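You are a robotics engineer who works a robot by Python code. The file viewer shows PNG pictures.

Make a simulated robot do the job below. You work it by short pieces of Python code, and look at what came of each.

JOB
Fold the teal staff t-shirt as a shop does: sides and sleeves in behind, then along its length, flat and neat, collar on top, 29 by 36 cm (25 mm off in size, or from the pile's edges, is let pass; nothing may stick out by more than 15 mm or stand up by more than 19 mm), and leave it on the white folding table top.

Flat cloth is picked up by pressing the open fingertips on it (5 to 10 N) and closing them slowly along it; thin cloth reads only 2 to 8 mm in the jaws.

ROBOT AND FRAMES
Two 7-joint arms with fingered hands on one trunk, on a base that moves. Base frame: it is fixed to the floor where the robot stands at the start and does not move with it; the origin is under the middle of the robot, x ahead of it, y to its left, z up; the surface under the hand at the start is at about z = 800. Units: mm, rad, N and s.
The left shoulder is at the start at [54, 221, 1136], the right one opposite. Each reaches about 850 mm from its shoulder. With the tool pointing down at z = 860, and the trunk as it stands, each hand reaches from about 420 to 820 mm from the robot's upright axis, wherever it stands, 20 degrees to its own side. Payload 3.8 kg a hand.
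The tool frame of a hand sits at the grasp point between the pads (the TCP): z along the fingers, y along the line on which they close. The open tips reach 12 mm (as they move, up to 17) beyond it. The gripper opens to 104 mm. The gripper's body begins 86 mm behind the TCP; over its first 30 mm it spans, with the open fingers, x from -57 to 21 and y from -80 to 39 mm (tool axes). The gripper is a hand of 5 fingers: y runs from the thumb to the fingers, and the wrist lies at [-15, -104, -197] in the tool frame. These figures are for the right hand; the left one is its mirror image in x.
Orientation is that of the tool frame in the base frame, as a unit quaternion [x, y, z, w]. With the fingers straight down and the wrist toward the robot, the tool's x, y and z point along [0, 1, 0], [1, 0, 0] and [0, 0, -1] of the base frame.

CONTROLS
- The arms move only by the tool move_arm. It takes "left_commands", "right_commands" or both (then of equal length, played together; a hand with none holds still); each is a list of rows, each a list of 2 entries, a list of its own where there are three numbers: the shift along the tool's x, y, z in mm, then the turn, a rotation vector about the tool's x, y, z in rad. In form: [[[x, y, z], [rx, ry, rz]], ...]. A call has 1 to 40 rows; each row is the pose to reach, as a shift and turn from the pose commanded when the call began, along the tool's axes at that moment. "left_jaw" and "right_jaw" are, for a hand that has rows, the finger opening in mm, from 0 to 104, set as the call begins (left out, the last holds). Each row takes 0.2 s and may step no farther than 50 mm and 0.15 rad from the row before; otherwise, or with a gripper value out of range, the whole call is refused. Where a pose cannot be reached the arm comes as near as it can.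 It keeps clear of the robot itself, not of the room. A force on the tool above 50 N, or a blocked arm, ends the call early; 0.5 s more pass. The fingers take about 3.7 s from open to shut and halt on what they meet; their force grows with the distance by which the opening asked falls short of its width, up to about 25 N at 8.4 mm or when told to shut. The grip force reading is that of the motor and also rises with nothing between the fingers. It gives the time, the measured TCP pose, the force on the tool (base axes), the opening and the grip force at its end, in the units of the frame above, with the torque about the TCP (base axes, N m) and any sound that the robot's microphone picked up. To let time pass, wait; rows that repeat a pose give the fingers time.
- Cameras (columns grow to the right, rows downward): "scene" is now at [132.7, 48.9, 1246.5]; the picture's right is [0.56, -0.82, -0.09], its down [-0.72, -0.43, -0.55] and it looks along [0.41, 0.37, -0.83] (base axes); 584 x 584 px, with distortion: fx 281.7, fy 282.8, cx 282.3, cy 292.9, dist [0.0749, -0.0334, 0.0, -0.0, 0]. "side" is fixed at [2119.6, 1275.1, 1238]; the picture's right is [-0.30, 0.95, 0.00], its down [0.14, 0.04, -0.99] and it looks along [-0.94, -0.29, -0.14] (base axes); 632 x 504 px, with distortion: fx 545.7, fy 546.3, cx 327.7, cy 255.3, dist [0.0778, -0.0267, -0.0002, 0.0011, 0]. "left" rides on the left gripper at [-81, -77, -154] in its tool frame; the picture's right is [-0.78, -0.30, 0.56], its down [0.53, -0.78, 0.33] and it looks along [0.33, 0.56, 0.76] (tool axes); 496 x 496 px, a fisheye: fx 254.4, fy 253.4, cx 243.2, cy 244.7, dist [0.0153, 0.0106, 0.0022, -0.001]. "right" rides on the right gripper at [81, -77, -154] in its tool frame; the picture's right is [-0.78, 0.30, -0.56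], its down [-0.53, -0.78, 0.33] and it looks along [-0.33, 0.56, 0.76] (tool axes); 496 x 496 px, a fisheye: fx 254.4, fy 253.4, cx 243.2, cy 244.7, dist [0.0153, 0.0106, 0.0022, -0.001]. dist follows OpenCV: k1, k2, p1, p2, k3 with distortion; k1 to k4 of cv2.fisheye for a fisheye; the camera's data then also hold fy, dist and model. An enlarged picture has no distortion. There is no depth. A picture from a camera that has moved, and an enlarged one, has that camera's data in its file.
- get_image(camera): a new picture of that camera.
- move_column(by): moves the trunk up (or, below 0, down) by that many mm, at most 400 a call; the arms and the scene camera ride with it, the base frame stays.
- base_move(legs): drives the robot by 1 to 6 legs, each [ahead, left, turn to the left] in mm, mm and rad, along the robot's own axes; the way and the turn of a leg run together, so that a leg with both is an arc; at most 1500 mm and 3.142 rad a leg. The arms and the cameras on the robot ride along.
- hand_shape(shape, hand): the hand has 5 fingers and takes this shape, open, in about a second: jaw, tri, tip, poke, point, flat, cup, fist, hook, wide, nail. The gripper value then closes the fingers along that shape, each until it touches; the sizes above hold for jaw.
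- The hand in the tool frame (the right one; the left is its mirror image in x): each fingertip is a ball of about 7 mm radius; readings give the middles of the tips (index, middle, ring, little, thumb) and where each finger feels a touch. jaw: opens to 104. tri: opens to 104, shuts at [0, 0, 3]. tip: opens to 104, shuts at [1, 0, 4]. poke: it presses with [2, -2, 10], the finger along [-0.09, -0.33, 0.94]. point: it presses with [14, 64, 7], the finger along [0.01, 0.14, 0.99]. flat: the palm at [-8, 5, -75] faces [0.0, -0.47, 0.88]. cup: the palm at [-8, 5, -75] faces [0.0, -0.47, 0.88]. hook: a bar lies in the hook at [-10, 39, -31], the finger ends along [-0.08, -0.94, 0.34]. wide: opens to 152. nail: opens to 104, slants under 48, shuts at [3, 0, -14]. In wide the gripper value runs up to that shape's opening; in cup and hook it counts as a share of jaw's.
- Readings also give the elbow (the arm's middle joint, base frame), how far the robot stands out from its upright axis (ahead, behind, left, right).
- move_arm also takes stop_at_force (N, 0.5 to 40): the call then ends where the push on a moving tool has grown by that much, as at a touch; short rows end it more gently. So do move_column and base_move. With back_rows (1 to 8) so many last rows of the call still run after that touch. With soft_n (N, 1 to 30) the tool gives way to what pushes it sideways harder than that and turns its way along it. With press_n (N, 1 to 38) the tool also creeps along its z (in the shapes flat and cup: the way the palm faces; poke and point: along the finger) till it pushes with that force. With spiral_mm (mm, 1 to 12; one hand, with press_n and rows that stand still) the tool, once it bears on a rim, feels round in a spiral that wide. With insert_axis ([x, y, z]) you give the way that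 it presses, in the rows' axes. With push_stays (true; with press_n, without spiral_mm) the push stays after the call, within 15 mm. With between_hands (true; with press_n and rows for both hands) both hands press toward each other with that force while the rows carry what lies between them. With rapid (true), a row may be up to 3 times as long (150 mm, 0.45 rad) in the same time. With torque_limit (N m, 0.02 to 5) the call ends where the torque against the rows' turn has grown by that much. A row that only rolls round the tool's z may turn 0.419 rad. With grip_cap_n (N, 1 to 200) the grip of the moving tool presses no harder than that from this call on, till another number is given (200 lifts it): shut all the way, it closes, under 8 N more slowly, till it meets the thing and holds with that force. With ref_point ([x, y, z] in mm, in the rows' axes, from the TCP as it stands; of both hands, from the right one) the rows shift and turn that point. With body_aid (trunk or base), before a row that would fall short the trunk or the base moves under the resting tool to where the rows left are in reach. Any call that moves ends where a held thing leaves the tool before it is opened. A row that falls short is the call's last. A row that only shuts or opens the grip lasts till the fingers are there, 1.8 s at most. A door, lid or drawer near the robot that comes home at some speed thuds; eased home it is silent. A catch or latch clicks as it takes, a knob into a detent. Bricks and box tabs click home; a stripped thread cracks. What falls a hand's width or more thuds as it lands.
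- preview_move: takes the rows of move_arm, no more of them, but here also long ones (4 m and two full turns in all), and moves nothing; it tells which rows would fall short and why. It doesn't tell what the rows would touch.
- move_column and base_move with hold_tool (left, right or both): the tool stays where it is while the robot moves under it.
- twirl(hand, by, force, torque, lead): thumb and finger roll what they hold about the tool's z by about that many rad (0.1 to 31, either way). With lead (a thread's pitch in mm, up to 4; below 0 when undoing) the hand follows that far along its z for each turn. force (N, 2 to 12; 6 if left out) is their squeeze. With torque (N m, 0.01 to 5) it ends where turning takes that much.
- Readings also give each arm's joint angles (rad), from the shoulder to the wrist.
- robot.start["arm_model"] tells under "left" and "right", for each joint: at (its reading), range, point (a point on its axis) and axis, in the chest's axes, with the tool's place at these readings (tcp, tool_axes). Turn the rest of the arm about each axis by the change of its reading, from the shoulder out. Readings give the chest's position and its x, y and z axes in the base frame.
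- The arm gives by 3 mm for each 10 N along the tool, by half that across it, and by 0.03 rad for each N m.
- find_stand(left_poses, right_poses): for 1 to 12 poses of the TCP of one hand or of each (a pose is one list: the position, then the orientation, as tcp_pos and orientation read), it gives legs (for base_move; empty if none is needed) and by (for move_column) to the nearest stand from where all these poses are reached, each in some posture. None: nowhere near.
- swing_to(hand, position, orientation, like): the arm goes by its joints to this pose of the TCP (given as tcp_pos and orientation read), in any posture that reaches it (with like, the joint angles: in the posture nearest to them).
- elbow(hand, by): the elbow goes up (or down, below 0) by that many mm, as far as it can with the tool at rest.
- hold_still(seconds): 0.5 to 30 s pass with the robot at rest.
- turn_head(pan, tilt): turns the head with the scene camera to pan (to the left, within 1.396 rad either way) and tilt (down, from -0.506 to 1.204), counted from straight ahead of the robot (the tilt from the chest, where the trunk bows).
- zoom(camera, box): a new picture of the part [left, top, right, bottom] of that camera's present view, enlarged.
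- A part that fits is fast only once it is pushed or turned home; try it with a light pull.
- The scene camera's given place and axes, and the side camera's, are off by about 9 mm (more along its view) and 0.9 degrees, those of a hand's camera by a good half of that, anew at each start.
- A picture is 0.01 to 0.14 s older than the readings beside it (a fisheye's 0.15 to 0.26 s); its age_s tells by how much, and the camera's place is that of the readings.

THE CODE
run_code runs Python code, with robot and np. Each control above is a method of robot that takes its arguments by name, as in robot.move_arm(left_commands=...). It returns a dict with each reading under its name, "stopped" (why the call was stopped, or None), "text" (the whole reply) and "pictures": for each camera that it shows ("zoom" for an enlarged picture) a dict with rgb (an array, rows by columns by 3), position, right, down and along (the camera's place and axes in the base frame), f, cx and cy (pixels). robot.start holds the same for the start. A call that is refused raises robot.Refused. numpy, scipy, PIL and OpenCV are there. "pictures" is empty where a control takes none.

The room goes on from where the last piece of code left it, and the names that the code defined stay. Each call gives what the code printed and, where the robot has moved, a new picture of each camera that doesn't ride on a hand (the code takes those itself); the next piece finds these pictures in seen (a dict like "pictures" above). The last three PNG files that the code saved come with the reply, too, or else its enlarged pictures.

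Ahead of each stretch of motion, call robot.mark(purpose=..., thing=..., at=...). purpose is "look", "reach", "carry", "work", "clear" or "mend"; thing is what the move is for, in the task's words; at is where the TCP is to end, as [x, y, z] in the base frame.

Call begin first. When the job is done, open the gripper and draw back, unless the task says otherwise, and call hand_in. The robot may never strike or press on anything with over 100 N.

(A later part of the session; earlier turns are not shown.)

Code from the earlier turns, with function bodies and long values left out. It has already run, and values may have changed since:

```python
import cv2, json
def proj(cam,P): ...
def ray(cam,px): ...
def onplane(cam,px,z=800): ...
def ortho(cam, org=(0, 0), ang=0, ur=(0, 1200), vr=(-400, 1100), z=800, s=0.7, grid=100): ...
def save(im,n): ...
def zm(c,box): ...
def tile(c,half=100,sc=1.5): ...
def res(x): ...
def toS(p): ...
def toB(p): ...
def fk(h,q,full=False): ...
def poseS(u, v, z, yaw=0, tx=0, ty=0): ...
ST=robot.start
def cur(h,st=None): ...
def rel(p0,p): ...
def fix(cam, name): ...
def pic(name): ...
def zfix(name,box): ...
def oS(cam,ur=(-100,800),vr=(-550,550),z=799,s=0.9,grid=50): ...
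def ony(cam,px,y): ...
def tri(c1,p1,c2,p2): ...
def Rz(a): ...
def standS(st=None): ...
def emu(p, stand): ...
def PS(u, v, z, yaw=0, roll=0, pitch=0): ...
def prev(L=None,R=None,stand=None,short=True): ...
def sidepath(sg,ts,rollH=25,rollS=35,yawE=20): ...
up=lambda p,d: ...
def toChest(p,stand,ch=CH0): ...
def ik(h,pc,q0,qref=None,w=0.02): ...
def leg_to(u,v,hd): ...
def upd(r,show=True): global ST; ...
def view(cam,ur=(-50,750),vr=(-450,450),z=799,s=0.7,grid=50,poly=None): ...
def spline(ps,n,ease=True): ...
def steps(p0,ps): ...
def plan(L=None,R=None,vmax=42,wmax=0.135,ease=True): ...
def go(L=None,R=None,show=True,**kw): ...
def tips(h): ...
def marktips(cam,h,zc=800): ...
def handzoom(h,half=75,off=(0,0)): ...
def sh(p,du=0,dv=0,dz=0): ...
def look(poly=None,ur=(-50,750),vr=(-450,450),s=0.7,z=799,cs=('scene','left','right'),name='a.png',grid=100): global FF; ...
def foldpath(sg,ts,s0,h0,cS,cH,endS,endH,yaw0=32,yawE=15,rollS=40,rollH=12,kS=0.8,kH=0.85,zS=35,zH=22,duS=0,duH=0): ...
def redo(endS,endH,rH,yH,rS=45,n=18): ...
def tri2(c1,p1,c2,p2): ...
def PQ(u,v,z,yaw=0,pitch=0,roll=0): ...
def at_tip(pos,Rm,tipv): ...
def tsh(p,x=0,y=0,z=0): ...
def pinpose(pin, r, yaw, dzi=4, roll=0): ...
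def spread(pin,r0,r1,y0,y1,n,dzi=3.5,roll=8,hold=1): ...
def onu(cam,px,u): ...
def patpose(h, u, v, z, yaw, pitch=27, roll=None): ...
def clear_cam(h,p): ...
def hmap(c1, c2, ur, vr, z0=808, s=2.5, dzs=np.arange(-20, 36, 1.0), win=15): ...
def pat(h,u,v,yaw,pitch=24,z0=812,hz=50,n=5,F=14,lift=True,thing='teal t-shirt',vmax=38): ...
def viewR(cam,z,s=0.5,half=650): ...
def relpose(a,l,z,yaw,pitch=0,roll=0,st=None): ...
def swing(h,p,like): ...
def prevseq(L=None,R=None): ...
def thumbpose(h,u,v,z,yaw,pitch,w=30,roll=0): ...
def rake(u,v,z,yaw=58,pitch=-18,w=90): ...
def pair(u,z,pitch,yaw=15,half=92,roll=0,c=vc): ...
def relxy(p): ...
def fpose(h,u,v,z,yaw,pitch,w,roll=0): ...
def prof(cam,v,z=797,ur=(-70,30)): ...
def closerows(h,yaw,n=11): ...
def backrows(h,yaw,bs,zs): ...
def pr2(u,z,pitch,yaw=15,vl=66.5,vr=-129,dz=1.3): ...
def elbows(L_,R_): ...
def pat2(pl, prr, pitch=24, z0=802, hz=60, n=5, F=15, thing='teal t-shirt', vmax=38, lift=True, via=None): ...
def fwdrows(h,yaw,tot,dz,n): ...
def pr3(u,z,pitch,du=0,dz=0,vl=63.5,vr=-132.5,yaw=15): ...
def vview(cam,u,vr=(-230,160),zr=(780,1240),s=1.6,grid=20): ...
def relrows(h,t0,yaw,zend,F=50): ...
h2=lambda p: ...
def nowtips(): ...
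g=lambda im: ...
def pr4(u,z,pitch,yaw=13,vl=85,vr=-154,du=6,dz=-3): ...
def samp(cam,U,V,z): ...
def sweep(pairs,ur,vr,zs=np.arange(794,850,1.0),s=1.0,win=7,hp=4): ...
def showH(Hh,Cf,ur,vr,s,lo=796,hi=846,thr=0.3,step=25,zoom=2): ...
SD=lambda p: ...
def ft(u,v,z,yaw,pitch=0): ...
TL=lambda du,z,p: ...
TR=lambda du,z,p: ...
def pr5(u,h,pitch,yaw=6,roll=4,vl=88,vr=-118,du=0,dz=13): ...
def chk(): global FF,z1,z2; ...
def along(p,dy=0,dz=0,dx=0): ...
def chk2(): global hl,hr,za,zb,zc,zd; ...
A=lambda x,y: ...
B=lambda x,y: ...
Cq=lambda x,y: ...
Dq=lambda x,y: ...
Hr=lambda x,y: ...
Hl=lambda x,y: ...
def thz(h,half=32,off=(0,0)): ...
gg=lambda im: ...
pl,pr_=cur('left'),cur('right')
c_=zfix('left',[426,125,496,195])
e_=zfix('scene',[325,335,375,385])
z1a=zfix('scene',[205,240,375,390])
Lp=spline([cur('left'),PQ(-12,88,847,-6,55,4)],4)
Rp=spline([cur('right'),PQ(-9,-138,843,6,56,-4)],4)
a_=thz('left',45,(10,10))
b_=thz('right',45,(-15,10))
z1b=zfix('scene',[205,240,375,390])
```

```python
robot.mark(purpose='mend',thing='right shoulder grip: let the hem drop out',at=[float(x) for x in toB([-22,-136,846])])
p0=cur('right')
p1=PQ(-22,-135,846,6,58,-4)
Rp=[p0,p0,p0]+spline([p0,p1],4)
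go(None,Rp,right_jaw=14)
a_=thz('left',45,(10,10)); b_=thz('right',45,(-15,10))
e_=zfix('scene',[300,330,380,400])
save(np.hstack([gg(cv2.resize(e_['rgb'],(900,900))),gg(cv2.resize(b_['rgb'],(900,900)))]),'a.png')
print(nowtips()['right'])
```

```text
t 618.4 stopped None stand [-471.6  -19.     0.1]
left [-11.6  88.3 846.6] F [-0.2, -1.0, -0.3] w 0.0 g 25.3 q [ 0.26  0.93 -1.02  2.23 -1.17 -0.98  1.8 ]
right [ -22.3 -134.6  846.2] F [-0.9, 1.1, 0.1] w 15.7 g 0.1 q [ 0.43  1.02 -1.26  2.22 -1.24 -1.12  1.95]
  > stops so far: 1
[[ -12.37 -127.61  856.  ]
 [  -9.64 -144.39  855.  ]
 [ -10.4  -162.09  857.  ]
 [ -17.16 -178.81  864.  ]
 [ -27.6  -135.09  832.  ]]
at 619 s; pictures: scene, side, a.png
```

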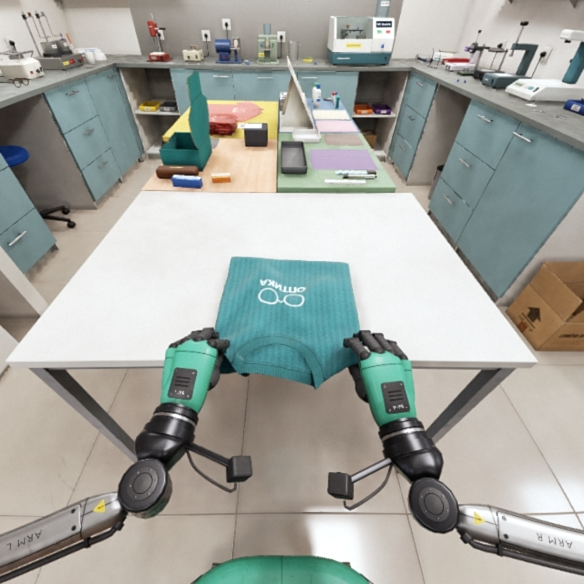

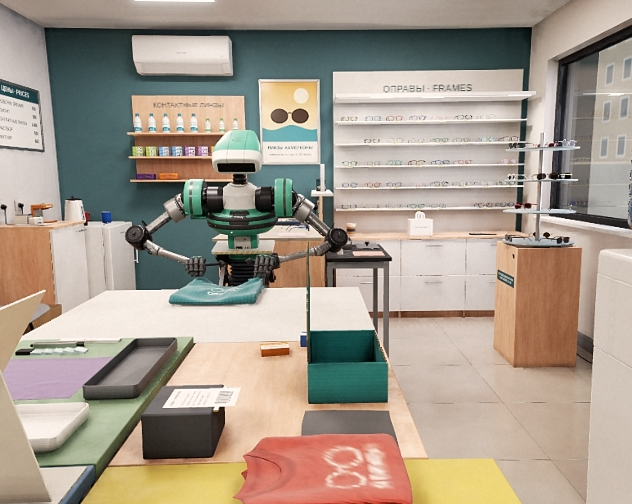

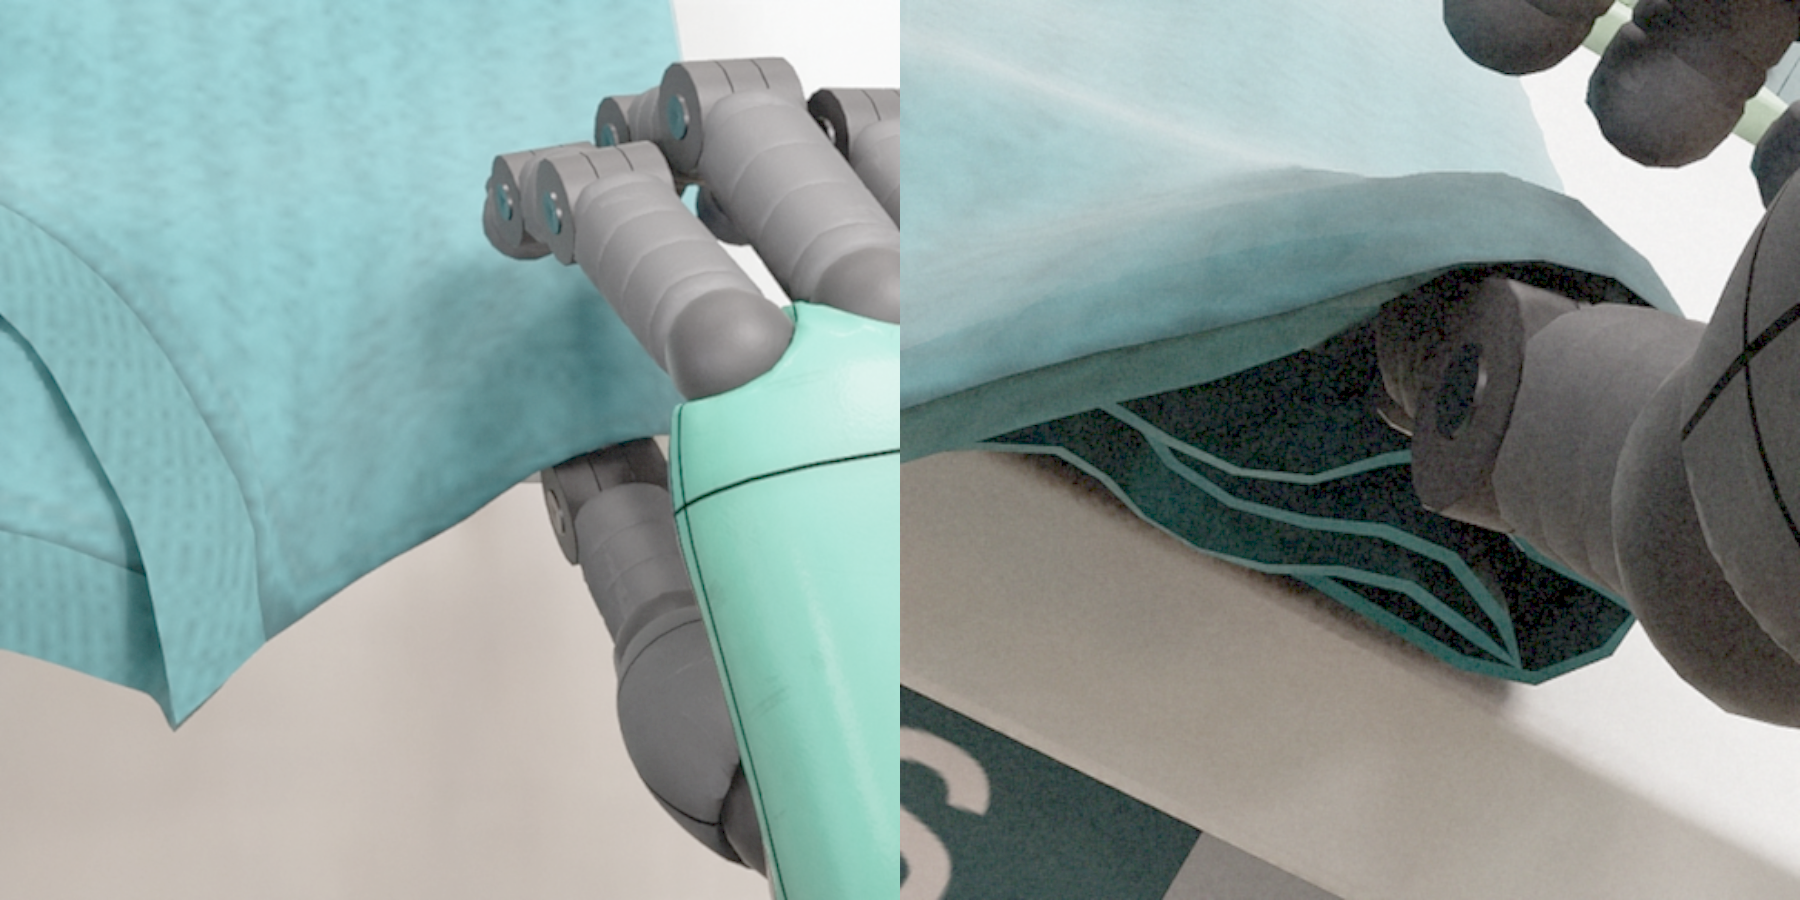

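```python
p0=cur('right')
Rp=[along(p0,-2,1),along(p0,-4,2),along(p0,-5,3),along(p0,-5,3),along(p0,-5,3),along(p0,-5,3)]
go(None,Rp,right_jaw=0)
print(ST['right_gripper_width'],ST['right_finger_force'],nowtips()['right'])
b_=thz('right',45,(-15,0)); e_=zfix('scene',[300,330,380,400])
save(np.hstack([gg(cv2.resize(e_['rgb'],(800,800))),gg(cv2.resize(b_['rgb'],(800,800)))]),'a.png')
robot.mark(purpose='work',thing='t-shirt top layer: draw it to length',at=[float(x) for x in toB([-42,-25,845])])
z1a=zfix('scene',[205,240,375,400])
Lw=[PQ(-26,90,858,-6,56,4),PQ(-40,91,850,-6,57,4)]; Rw=[PQ(-28,-134,855,6,58,-4),PQ(-38,-134,848,6,58,-4)]
Lp,Rp=plan(Lw,Rw,vmax=6); print(len(Lp),prev(Lp,Rp))
go(Lp,Rp)
z1b=zfix('scene',[205,240,375,400])
save(np.hstack([view(c,(-110,320),(-200,140),815,2.0,20) for c in (z1a,z1b)]),'b.png')
zb=zfix('side',[160,255,275,320]); hl=handzoom('left',110,(40,20)); hr=handzoom('right',110,(-40,20))
save(np.hstack([zb['rgb'][:496],g(hl['rgb']),g(hr['rgb'])]),'c.png')
```

```text
t 620.2 stopped None stand [-471.6  -19.     0.1]
left [-11.5  88.3 846.6] F [-0.1, -0.8, -0.3] w 0.0 g 25.6 q [ 0.26  0.93 -1.02  2.23 -1.17 -0.98  1.8 ]
right [ -22.1 -134.8  840.3] F [-0.7, 1.0, 0.2] w 0.0 g 25.2 q [ 0.43  1.02 -1.26  2.2  -1.26 -1.12  1.96]
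  > left_mean force: [-0.15, -0.85, -0.3]
  > right_mean force: [-0.75, 0.9, 0.17]
  > stops so far: 1
0.0 25.2 [[ -16.48 -127.26  842.  ]
 [ -15.34 -145.61  839.  ]
 [ -17.99 -162.67  839.  ]
 [ -24.75 -179.38  846.  ]
 [ -22.85 -133.54  833.  ]]
7 every row is in reach
t 623.0 stopped None stand [-471.6  -19.     0.1]
left [-40.6  90.8 849.9] F [-0.3, -0.8, -0.1] w 0.0 g 24.6 q [ 0.18  0.97 -1.04  2.27 -1.3  -1.03  1.85]
right [ -38.1 -133.9  848.4] F [-0.9, 1.0, -0.6] w 0.0 g 25.0 q [ 0.4   1.04 -1.27  2.26 -1.28 -1.14  1.94]
  > stops so far: 1
at 623 s; pictures: scene, side, a.png, b.png, c.png
```

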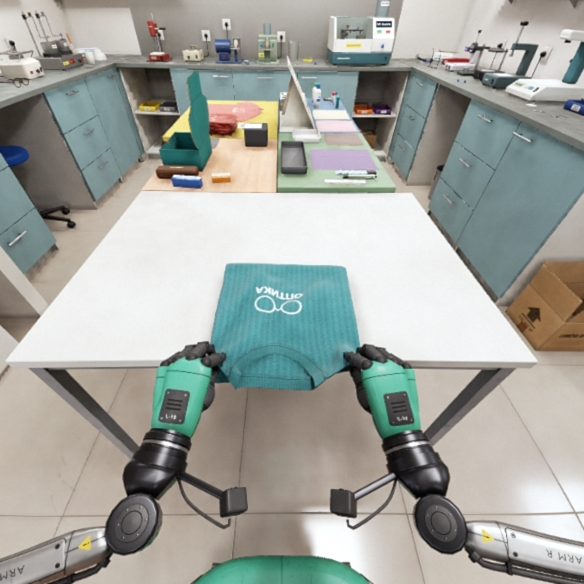

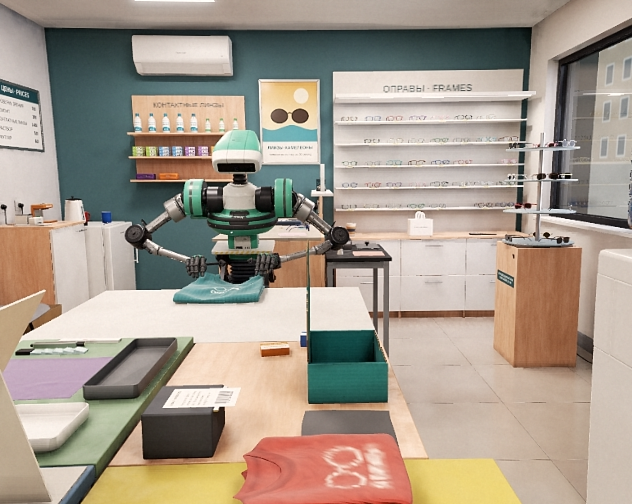

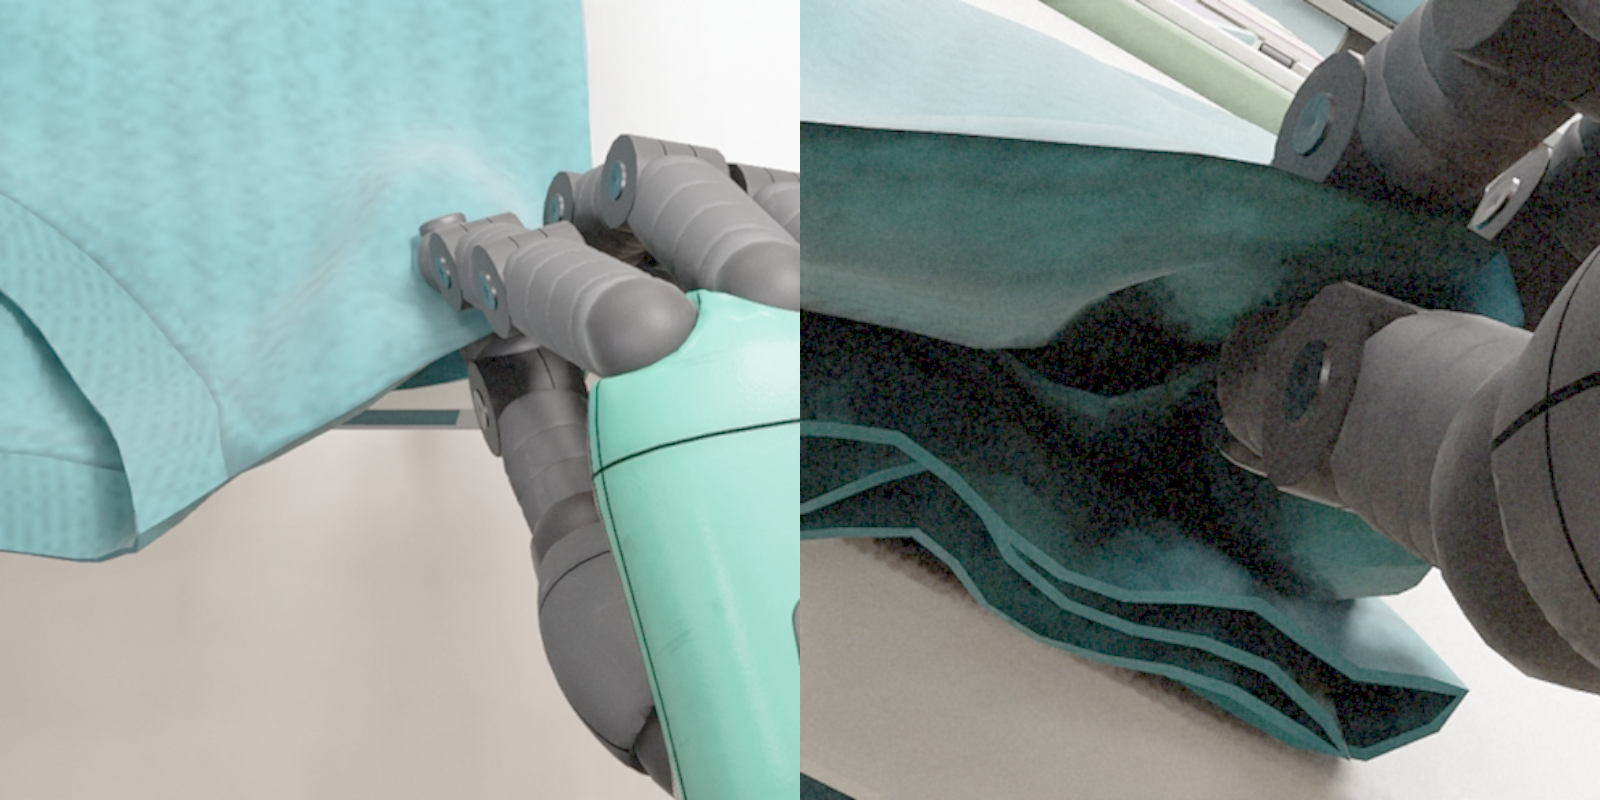

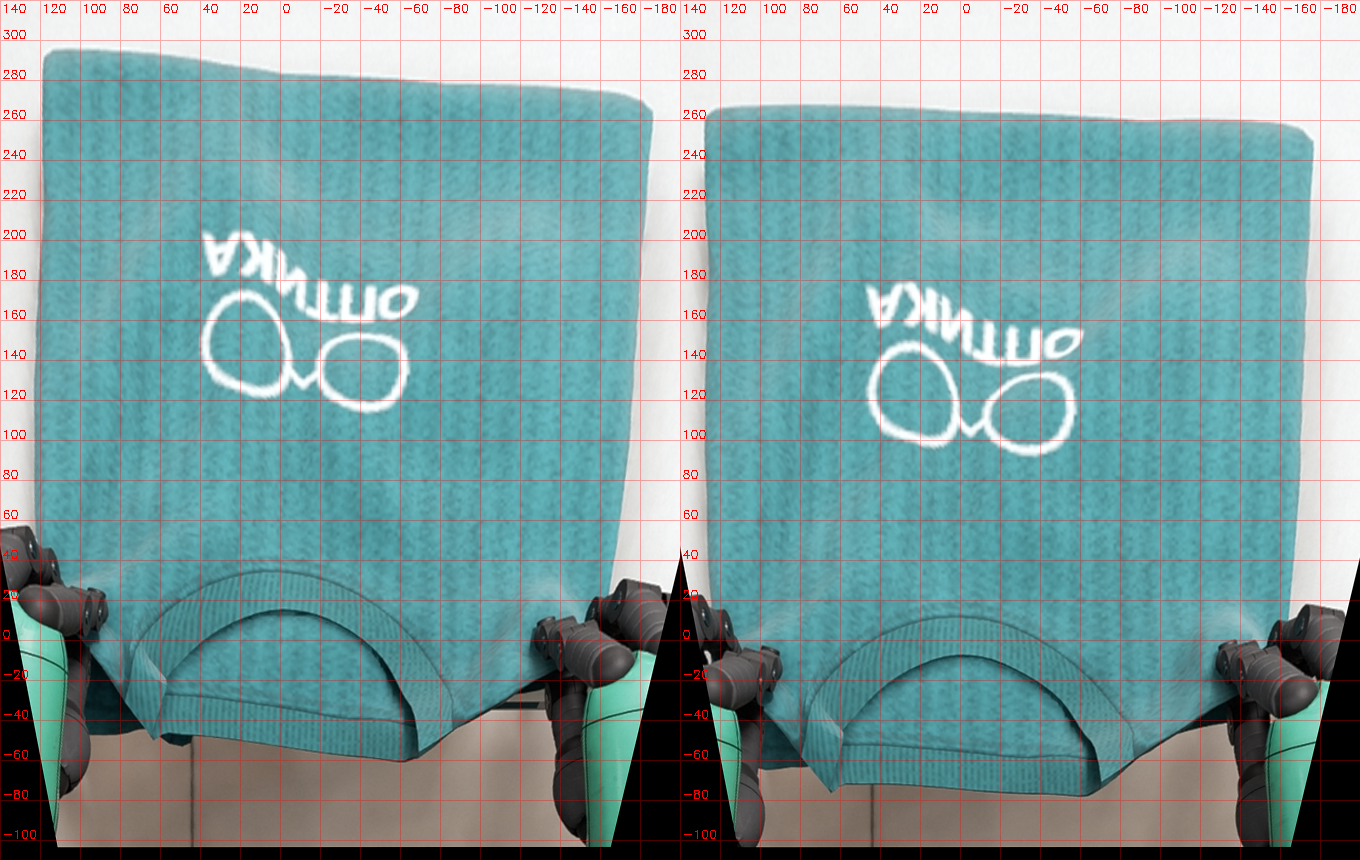

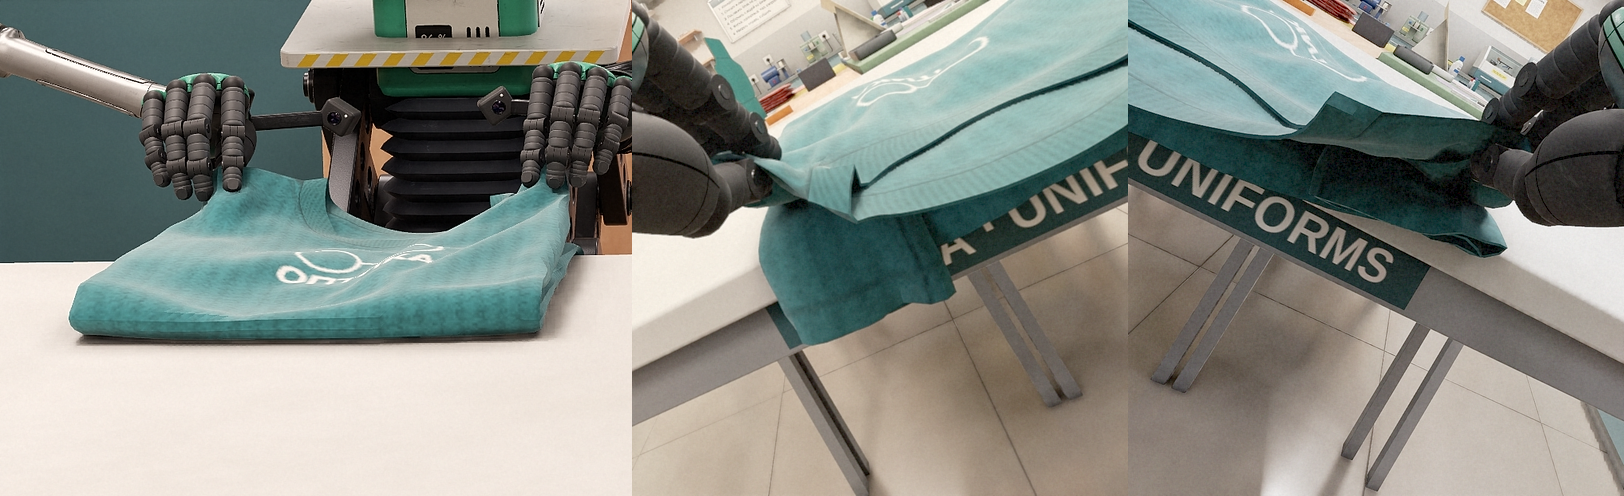

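```python
print('R hem corner',[toS(onplane(hr,np.array([376,251]),z)).round() for z in (798,803,808)], [toS(onplane(hr,np.array([380,243]),z)).round() for z in (803,810)])
print('L hem at edge',[toS(onplane(hl,np.array([127,250]),z)).round() for z in (798,803,808)])
ims=[view(c,(-60,120),(-220,160),z,2.2,20) for c,z in ((hl,802),(hr,802))]
save(g(np.hstack(ims)),'a.png')
zq_=zfix('side',[160,262,275,316])
save(np.hstack([view(zq_,(150,330),(-200,150),796,2.2,20),vview(zq_,255,(-200,150),(780,960),2.2,10)]),'b.png')
```

```text
R hem corner [array([  -2., -172.,  798.]), array([ -18., -166.,  803.]), array([ -33., -160.,  808.])] [array([  -3., -172.,  803.]), array([ -26., -162.,  810.])]
L hem at edge [array([ -1., 125., 798.]), array([-16., 120., 803.]), array([-32., 114., 808.])]
at 623 s; pictures: a.png, b.png
```

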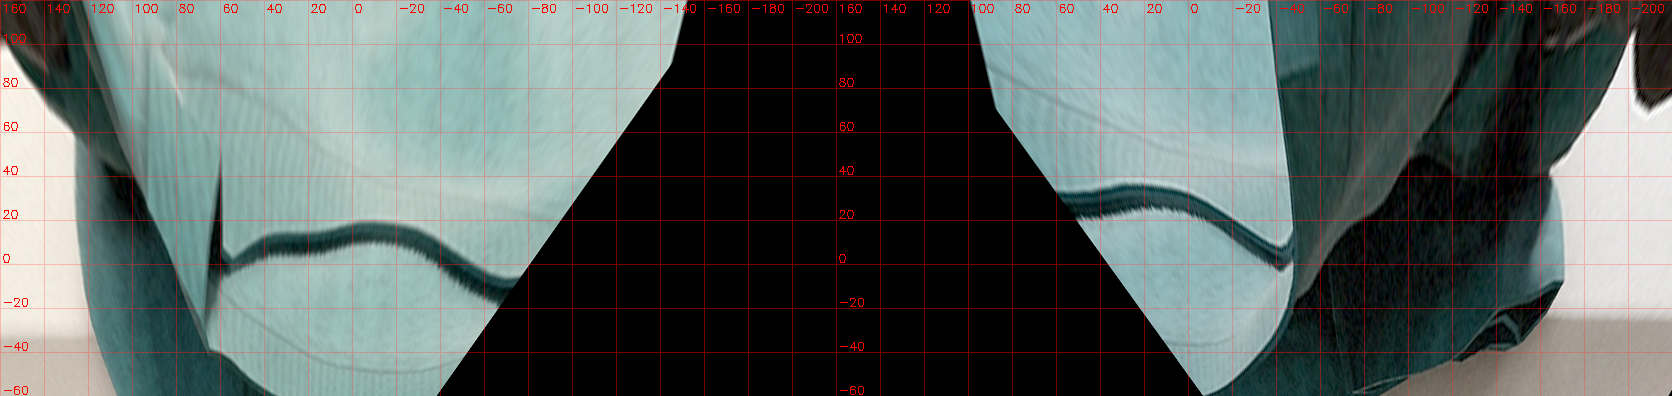

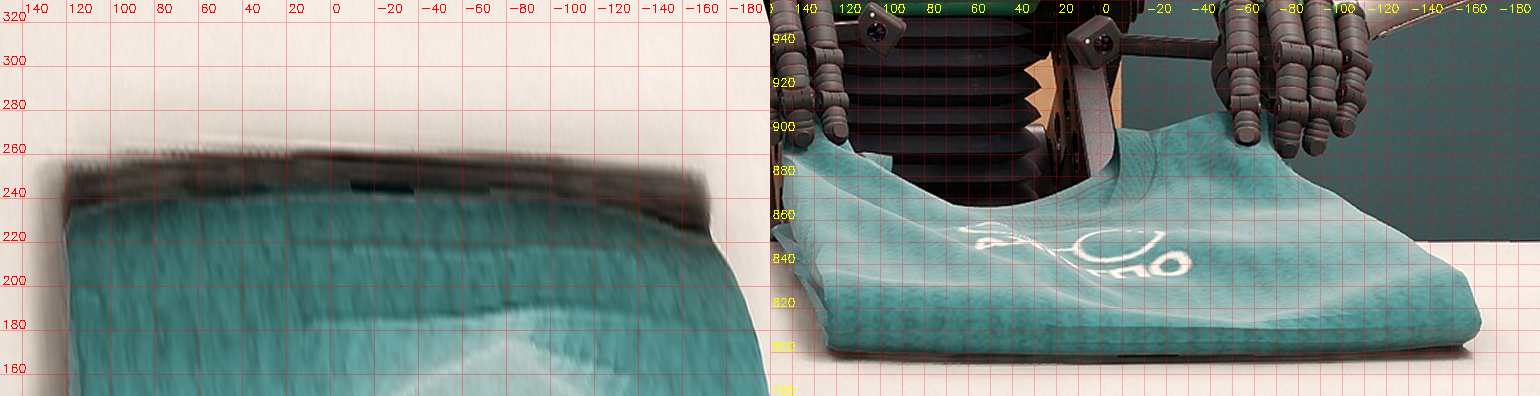

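```python
robot.mark(purpose='clear',thing='t-shirt shoulders',at=[float(x) for x in toB([-70,-25,850])])
Lw=[PQ(-41,91,842,-6,57,4),PQ(-46,97,836,-6,58,4),PQ(-66,116,838,-6,58,4),PQ(-70,135,862,-8,56,4)]
Rw=[PQ(-38,-135,840,6,58,-4),PQ(-43,-140,835,6,58,-4),PQ(-64,-158,838,6,58,-4),PQ(-68,-176,862,8,56,-4)]
Lp=spline([cur('left'),Lw[0]],3)+spline(Lw,7); Rp=spline([cur('right'),Rw[0]],3)+spline(Rw,7)
print(prev(Lp,Rp))
go(Lp,Rp,left_jaw=44,right_jaw=44)
z1b=zfix('scene',[195,245,385,410])
save(np.hstack([cv2.resize(z1b['rgb'],(860,860)),view(z1b,(-110,320),(-200,140),812,2.0,20)]),'b.png')
zb=zfix('side',[160,255,275,320]); hl=handzoom('left',130,(60,20)); hr=handzoom('right',130,(-60,20))
save(np.hstack([zb['rgb'][:496],g(hl['rgb']),g(hr['rgb'])]),'c.png')
```

```text
every row is in reach
t 625.7 stopped None stand [-471.6  -19.     0.1]
left [-69.8 135.1 862.3] F [-0.6, -0.9, -0.3] w 44.8 g 0.1 q [ 0.12  1.24 -1.04  2.4  -1.33 -1.07  2.02]
right [ -68.1 -175.6  861.5] F [-1.0, 1.1, -0.5] w 44.4 g 0.1 q [ 0.34  1.29 -1.26  2.4  -1.3  -1.13  2.06]
  > stops so far: 1
at 626 s; pictures: scene, side, b.png, c.png
```

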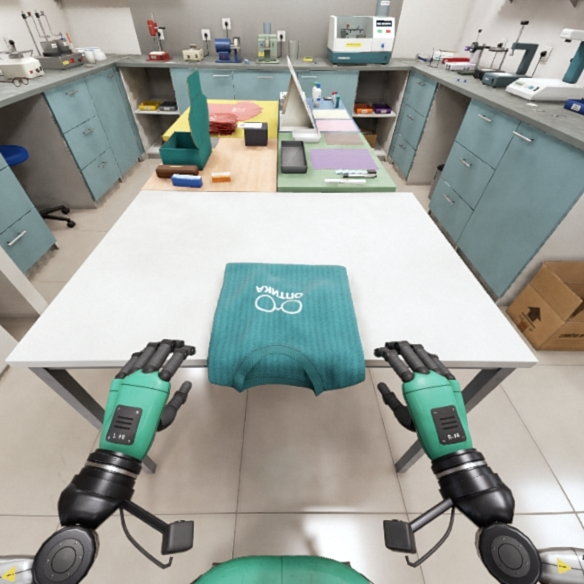

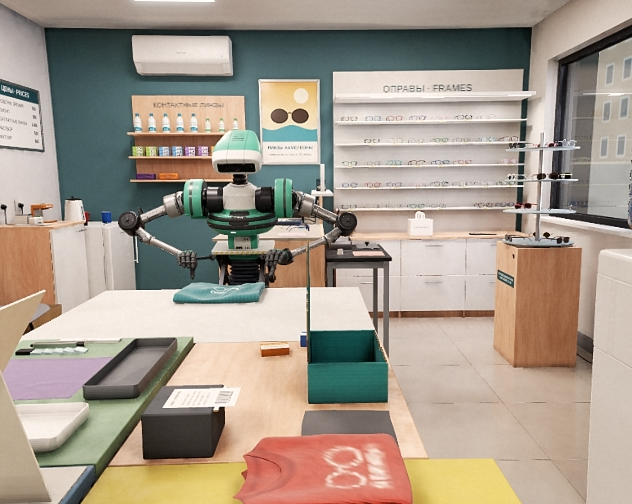

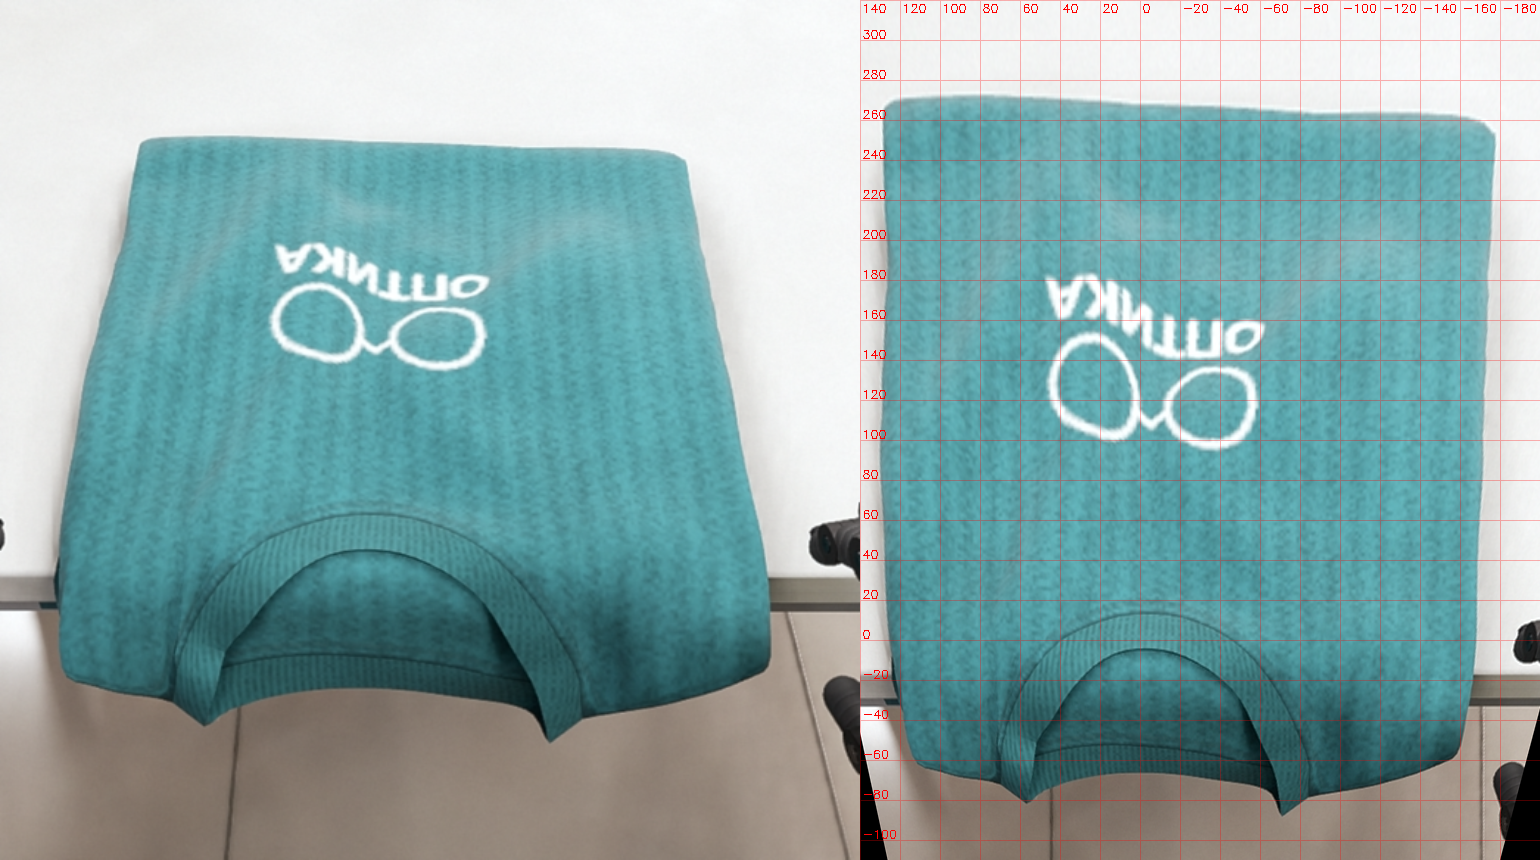

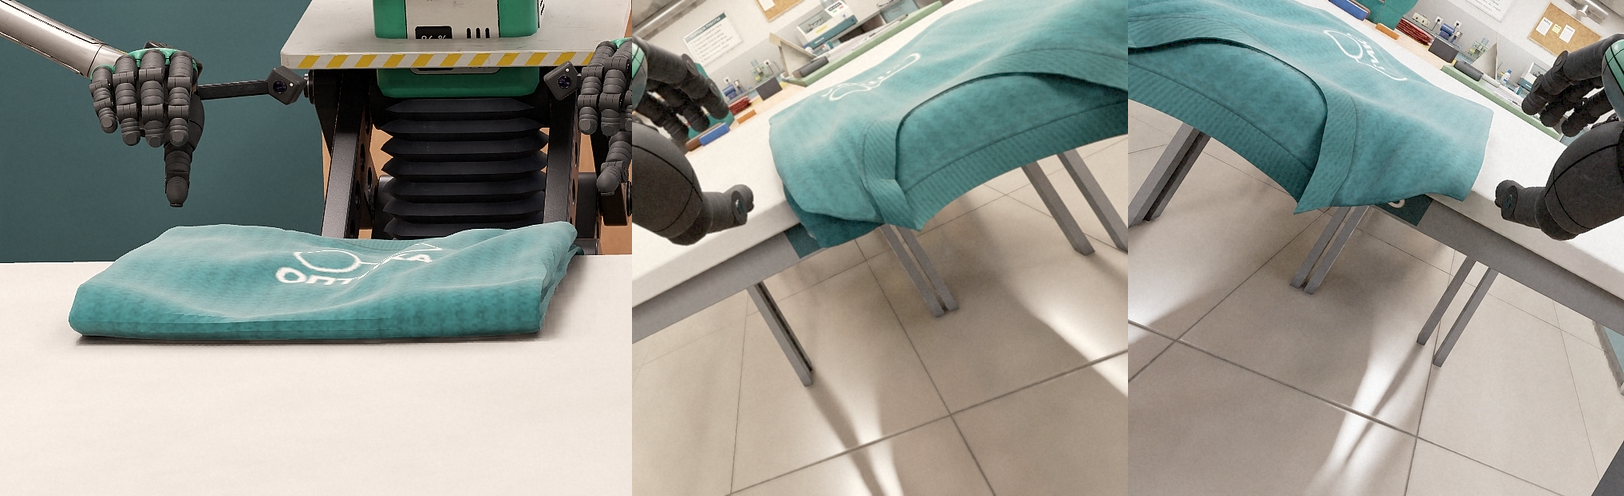

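```python
PL=patpose('left',248,72,875,-4,22); PR=patpose('right',240,-118,880,4,22)
robot.mark(purpose='reach',thing='folded t-shirt',at=[float(x) for x in PL[0]])
upd(robot.hand_shape(shape='flat',hand='left'),False); upd(robot.hand_shape(shape='flat',hand='right'),False)
ML=patpose('left',110,95,930,-5,36); MR=patpose('right',105,-138,932,5,36)
Lp,Rp=plan([ML,PL],[MR,PR],vmax=38); print(len(Lp),prev(Lp,Rp)); elbows(Lp[::2],Rp[::2])
print(clear_cam('left',PL),clear_cam('right',PR))
def lowest(h,p):
    pts=np.array([[x,y,z] for x in (-50,45) for (y,z) in ((-52,-129),(-20,-60),(5,-68),(113,-12))]); sx=-1 if h=='left' else 1
    return np.array([toS(p[0]+p[1]@(q*[sx,1,1])) for q in pts])[:,2].min()
print([round(lowest('left',p)) for p in Lp]); print(ST['left_fingertips'],ST['right_fingertips'])
```

```text
9 every row is in reach
left elbow z [1006.  969.  944.  943.  948.]
right elbow z [1020.  990.  971.  968.  971.]
(array([ 25., -11., 932.]), array([-11.,  85., 967.])) (array([ 17., -35., 937.]), array([ -19., -131.,  972.]))
[881, 885, 889, 892, 892, 887, 880, 874, 868]
[[-12.2, 96.8, -24.4], [11.4, 106.4, -19.1], [33.3, 98.0, -24.0], [54.7, 75.0, -35.9], [-40.1, 56.1, -47.3]] [[10.9, 93.1, -20.3], [-10.2, 100.0, -11.7], [-32.1, 90.1, -17.3], [-54.7, 72.2, -32.2], [44.2, 54.2, -45.6]]
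at 628 s; pictures: scene, side
```

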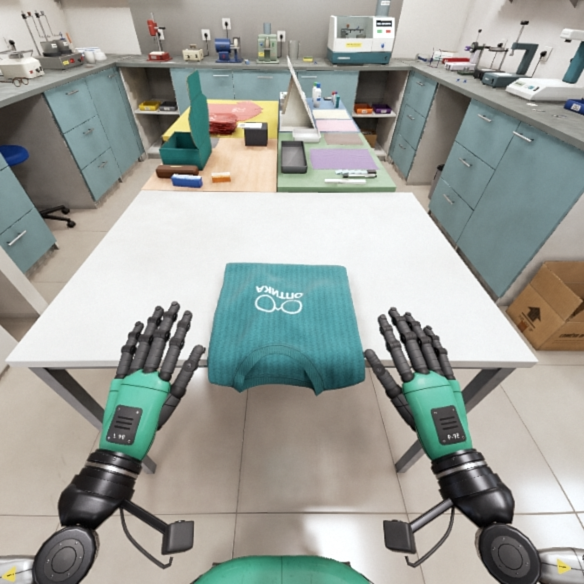

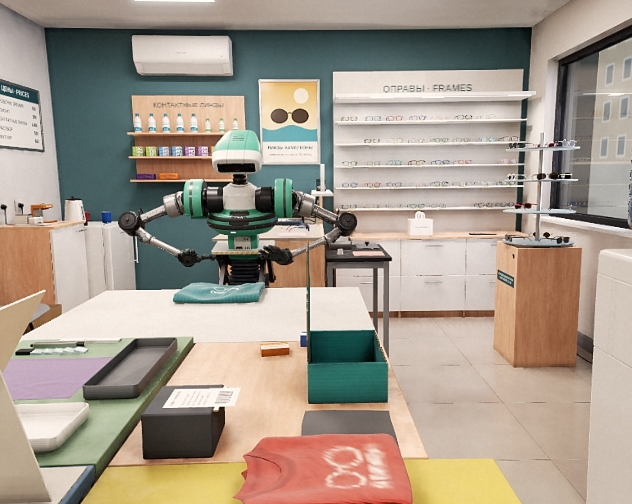

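```python
PL=patpose('left',246,64,872,-11,22); PR=patpose('right',238,-112,877,11,22)
ML=patpose('left',110,92,930,-9,36); MR=patpose('right',105,-136,932,9,36)
Lp,Rp=plan([ML,PL],[MR,PR],vmax=38); print(len(Lp),prev(Lp,Rp))
print(clear_cam('left',PL),clear_cam('right',PR), min(clear_cam('left',a)[0][1]-clear_cam('right',b)[0][1] for a,b in zip(Lp,Rp)))
go(Lp,Rp)
print(nowtips())
zb=zfix('side',[160,245,275,320]); hl=pic('left'); hr=pic('right')
save(np.hstack([zb['rgb'][:496],g(hl['rgb']),g(hr['rgb'])]),'c.png')
```

```text
9 every row is in reach
(array([ 15.,   8., 929.]), array([-10., 109., 964.])) (array([  7., -56., 934.]), array([ -18., -157.,  969.])) 64.0
t 630.0 stopped None stand [-471.6  -19.     0.1]
left [156.7  70.7 818.8] F [-0.2, -0.4, 0.4] w 0.0 g 0.1 q [ 0.88  0.61 -1.02  1.72  0.12 -0.94  0.94]
right [ 149.3 -120.4  824.9] F [-0.5, 0.6, -0.6] w 0.0 g 0.0 q [ 0.99  0.71 -1.16  1.77  0.15 -0.94  1.05]
  > stops so far: 1
{'left': array([[232.97,  43.33, 877.  ],
       [248.29,  63.46, 876.  ],
       [242.77,  87.53, 879.  ],
       [220.81, 112.98, 882.  ],
       [182.87,  23.44, 881.  ]]), 'right': array([[ 224.1 ,  -94.17,  877.  ],
       [ 239.77, -113.26,  883.  ],
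       [ 233.92, -136.62,  885.  ],
       [ 213.82, -161.46,  889.  ],
       [ 176.82,  -71.71,  887.  ]])}
at 630 s; pictures: scene, side, c.png
```

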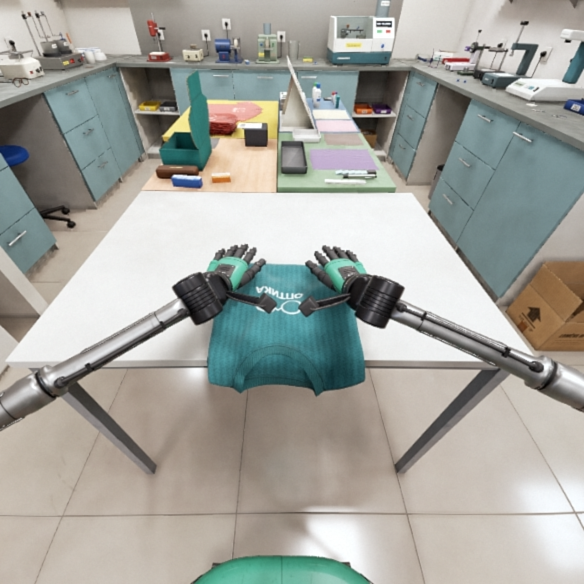

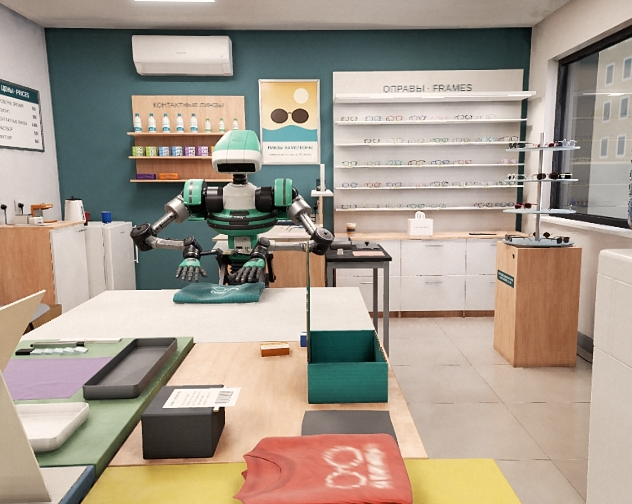

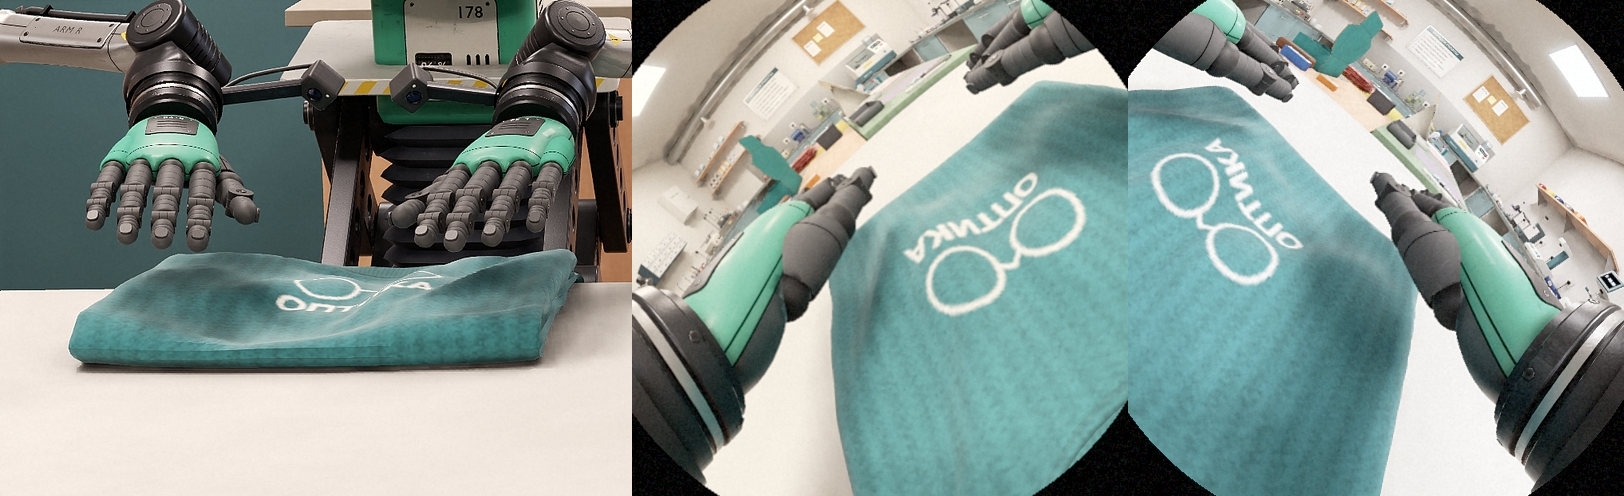

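```python
robot.mark(purpose='work',thing='folded t-shirt: press flat',at=[float(x) for x in toB([157,70,760])])
a,b=cur('left'),cur('right')
Lp,Rp=plan([up(a,-60)],[up(b,-61)],vmax=22)
r=go(Lp,Rp,show=False); print(r['left_force'],r['right_force'],r['stopped'])
r=go([cur('left')]*5,[cur('right')]*5,press_n=14,show=False)
print('F',r['left_force'],r['right_force'],'tipz',tips('left')[:,2].round(0),tips('right')[:,2].round(0),r['stopped'],'elb',ST['left_elbow'][2],ST['right_elbow'][2])
zb=zfix('side',[160,245,275,320]); hl=pic('left'); hr=pic('right')
save(np.hstack([zb['rgb'][:496],g(hl['rgb']),g(hr['rgb'])]),'c.png')
a,b=cur('left'),cur('right')
Ls=spline([a,sh(a,135,0,0)],10); Rs=spline([b,sh(b,140,0,0)],10)
print(prev(Ls,Rs)); elbows(Ls[::3],Rs[::3])
```

```text
> stops so far: 1
[0.0, -0.5, 2.2] [-0.6, 1.3, -0.2] None
  > left_mean force: [0.56, -0.5, 5.65]
  > right_mean force: [0.24, 1.23, 5.51]
  > stops so far: 1
F [1.5, -0.6, 8.7] [-0.4, 0.9, 9.9] tipz [812. 812. 814. 815. 816.] [816. 815. 815. 817. 817.] None elb 932.0 956.1
every row is in reach
left elbow z [933. 942. 960. 980.]
right elbow z [957. 963. 975. 989.]
at 633 s; pictures: scene, side, c.png
```

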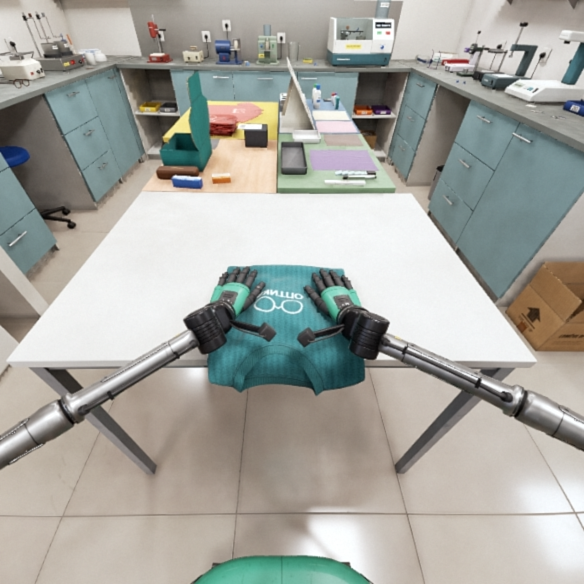

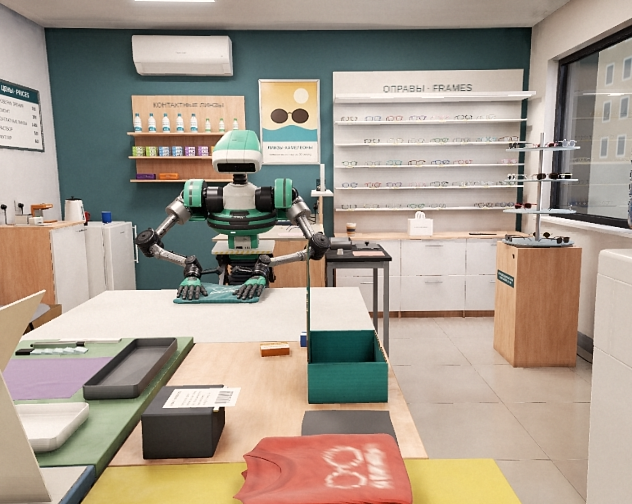

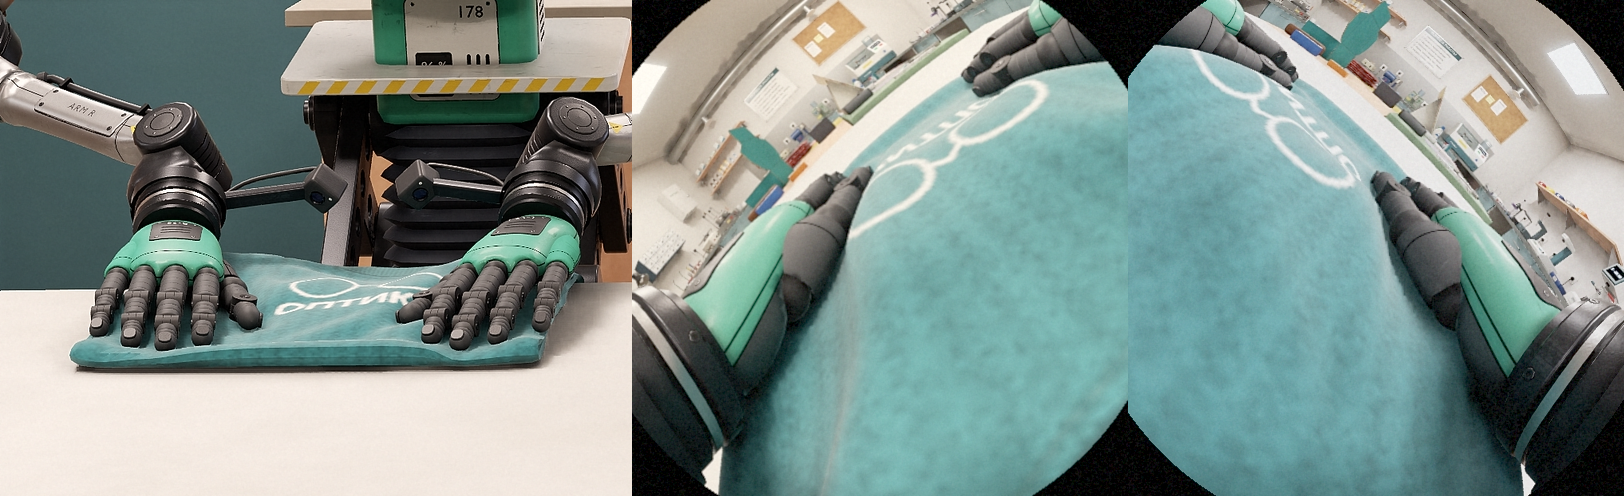

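```python
Ls=spline([a,sh(a,138,0,0)],12); Rs=spline([b,sh(b,138,0,0)],12)
robot.mark(purpose='carry',thing='folded t-shirt: slide it fully onto the table top',at=[float(x) for x in Ls[-1][0]])
r=go(Ls,Rs,press_n=7)
print('tipz',tips('left')[:,2].round(0),tips('right')[:,2].round(0))
z1b=zfix('scene',[195,205,385,385]); zb=zfix('side',[150,250,275,330])
save(np.hstack([cv2.resize(z1b['rgb'],(800,800)),cv2.resize(zb['rgb'],(1003,800))]),'b.png')
```

```text
t 636.4 stopped None stand [-471.6  -19.     0.1]
left [292.8  70.7 752.3] F [-2.5, -1.6, 9.3] w 0.0 g 0.0 q [ 1.1   0.18 -1.04  0.73  0.17 -0.41  0.77]
right [ 284.6 -120.   752.4] F [-2.6, -0.2, 8.4] w 0.0 g 0.0 q [ 1.13  0.27 -1.19  0.83  0.18 -0.44  0.92]
  > stops so far: 1
tipz [812. 813. 815. 818. 817.] [814. 813. 815. 820. 816.]
at 636 s; pictures: scene, side, b.png
```

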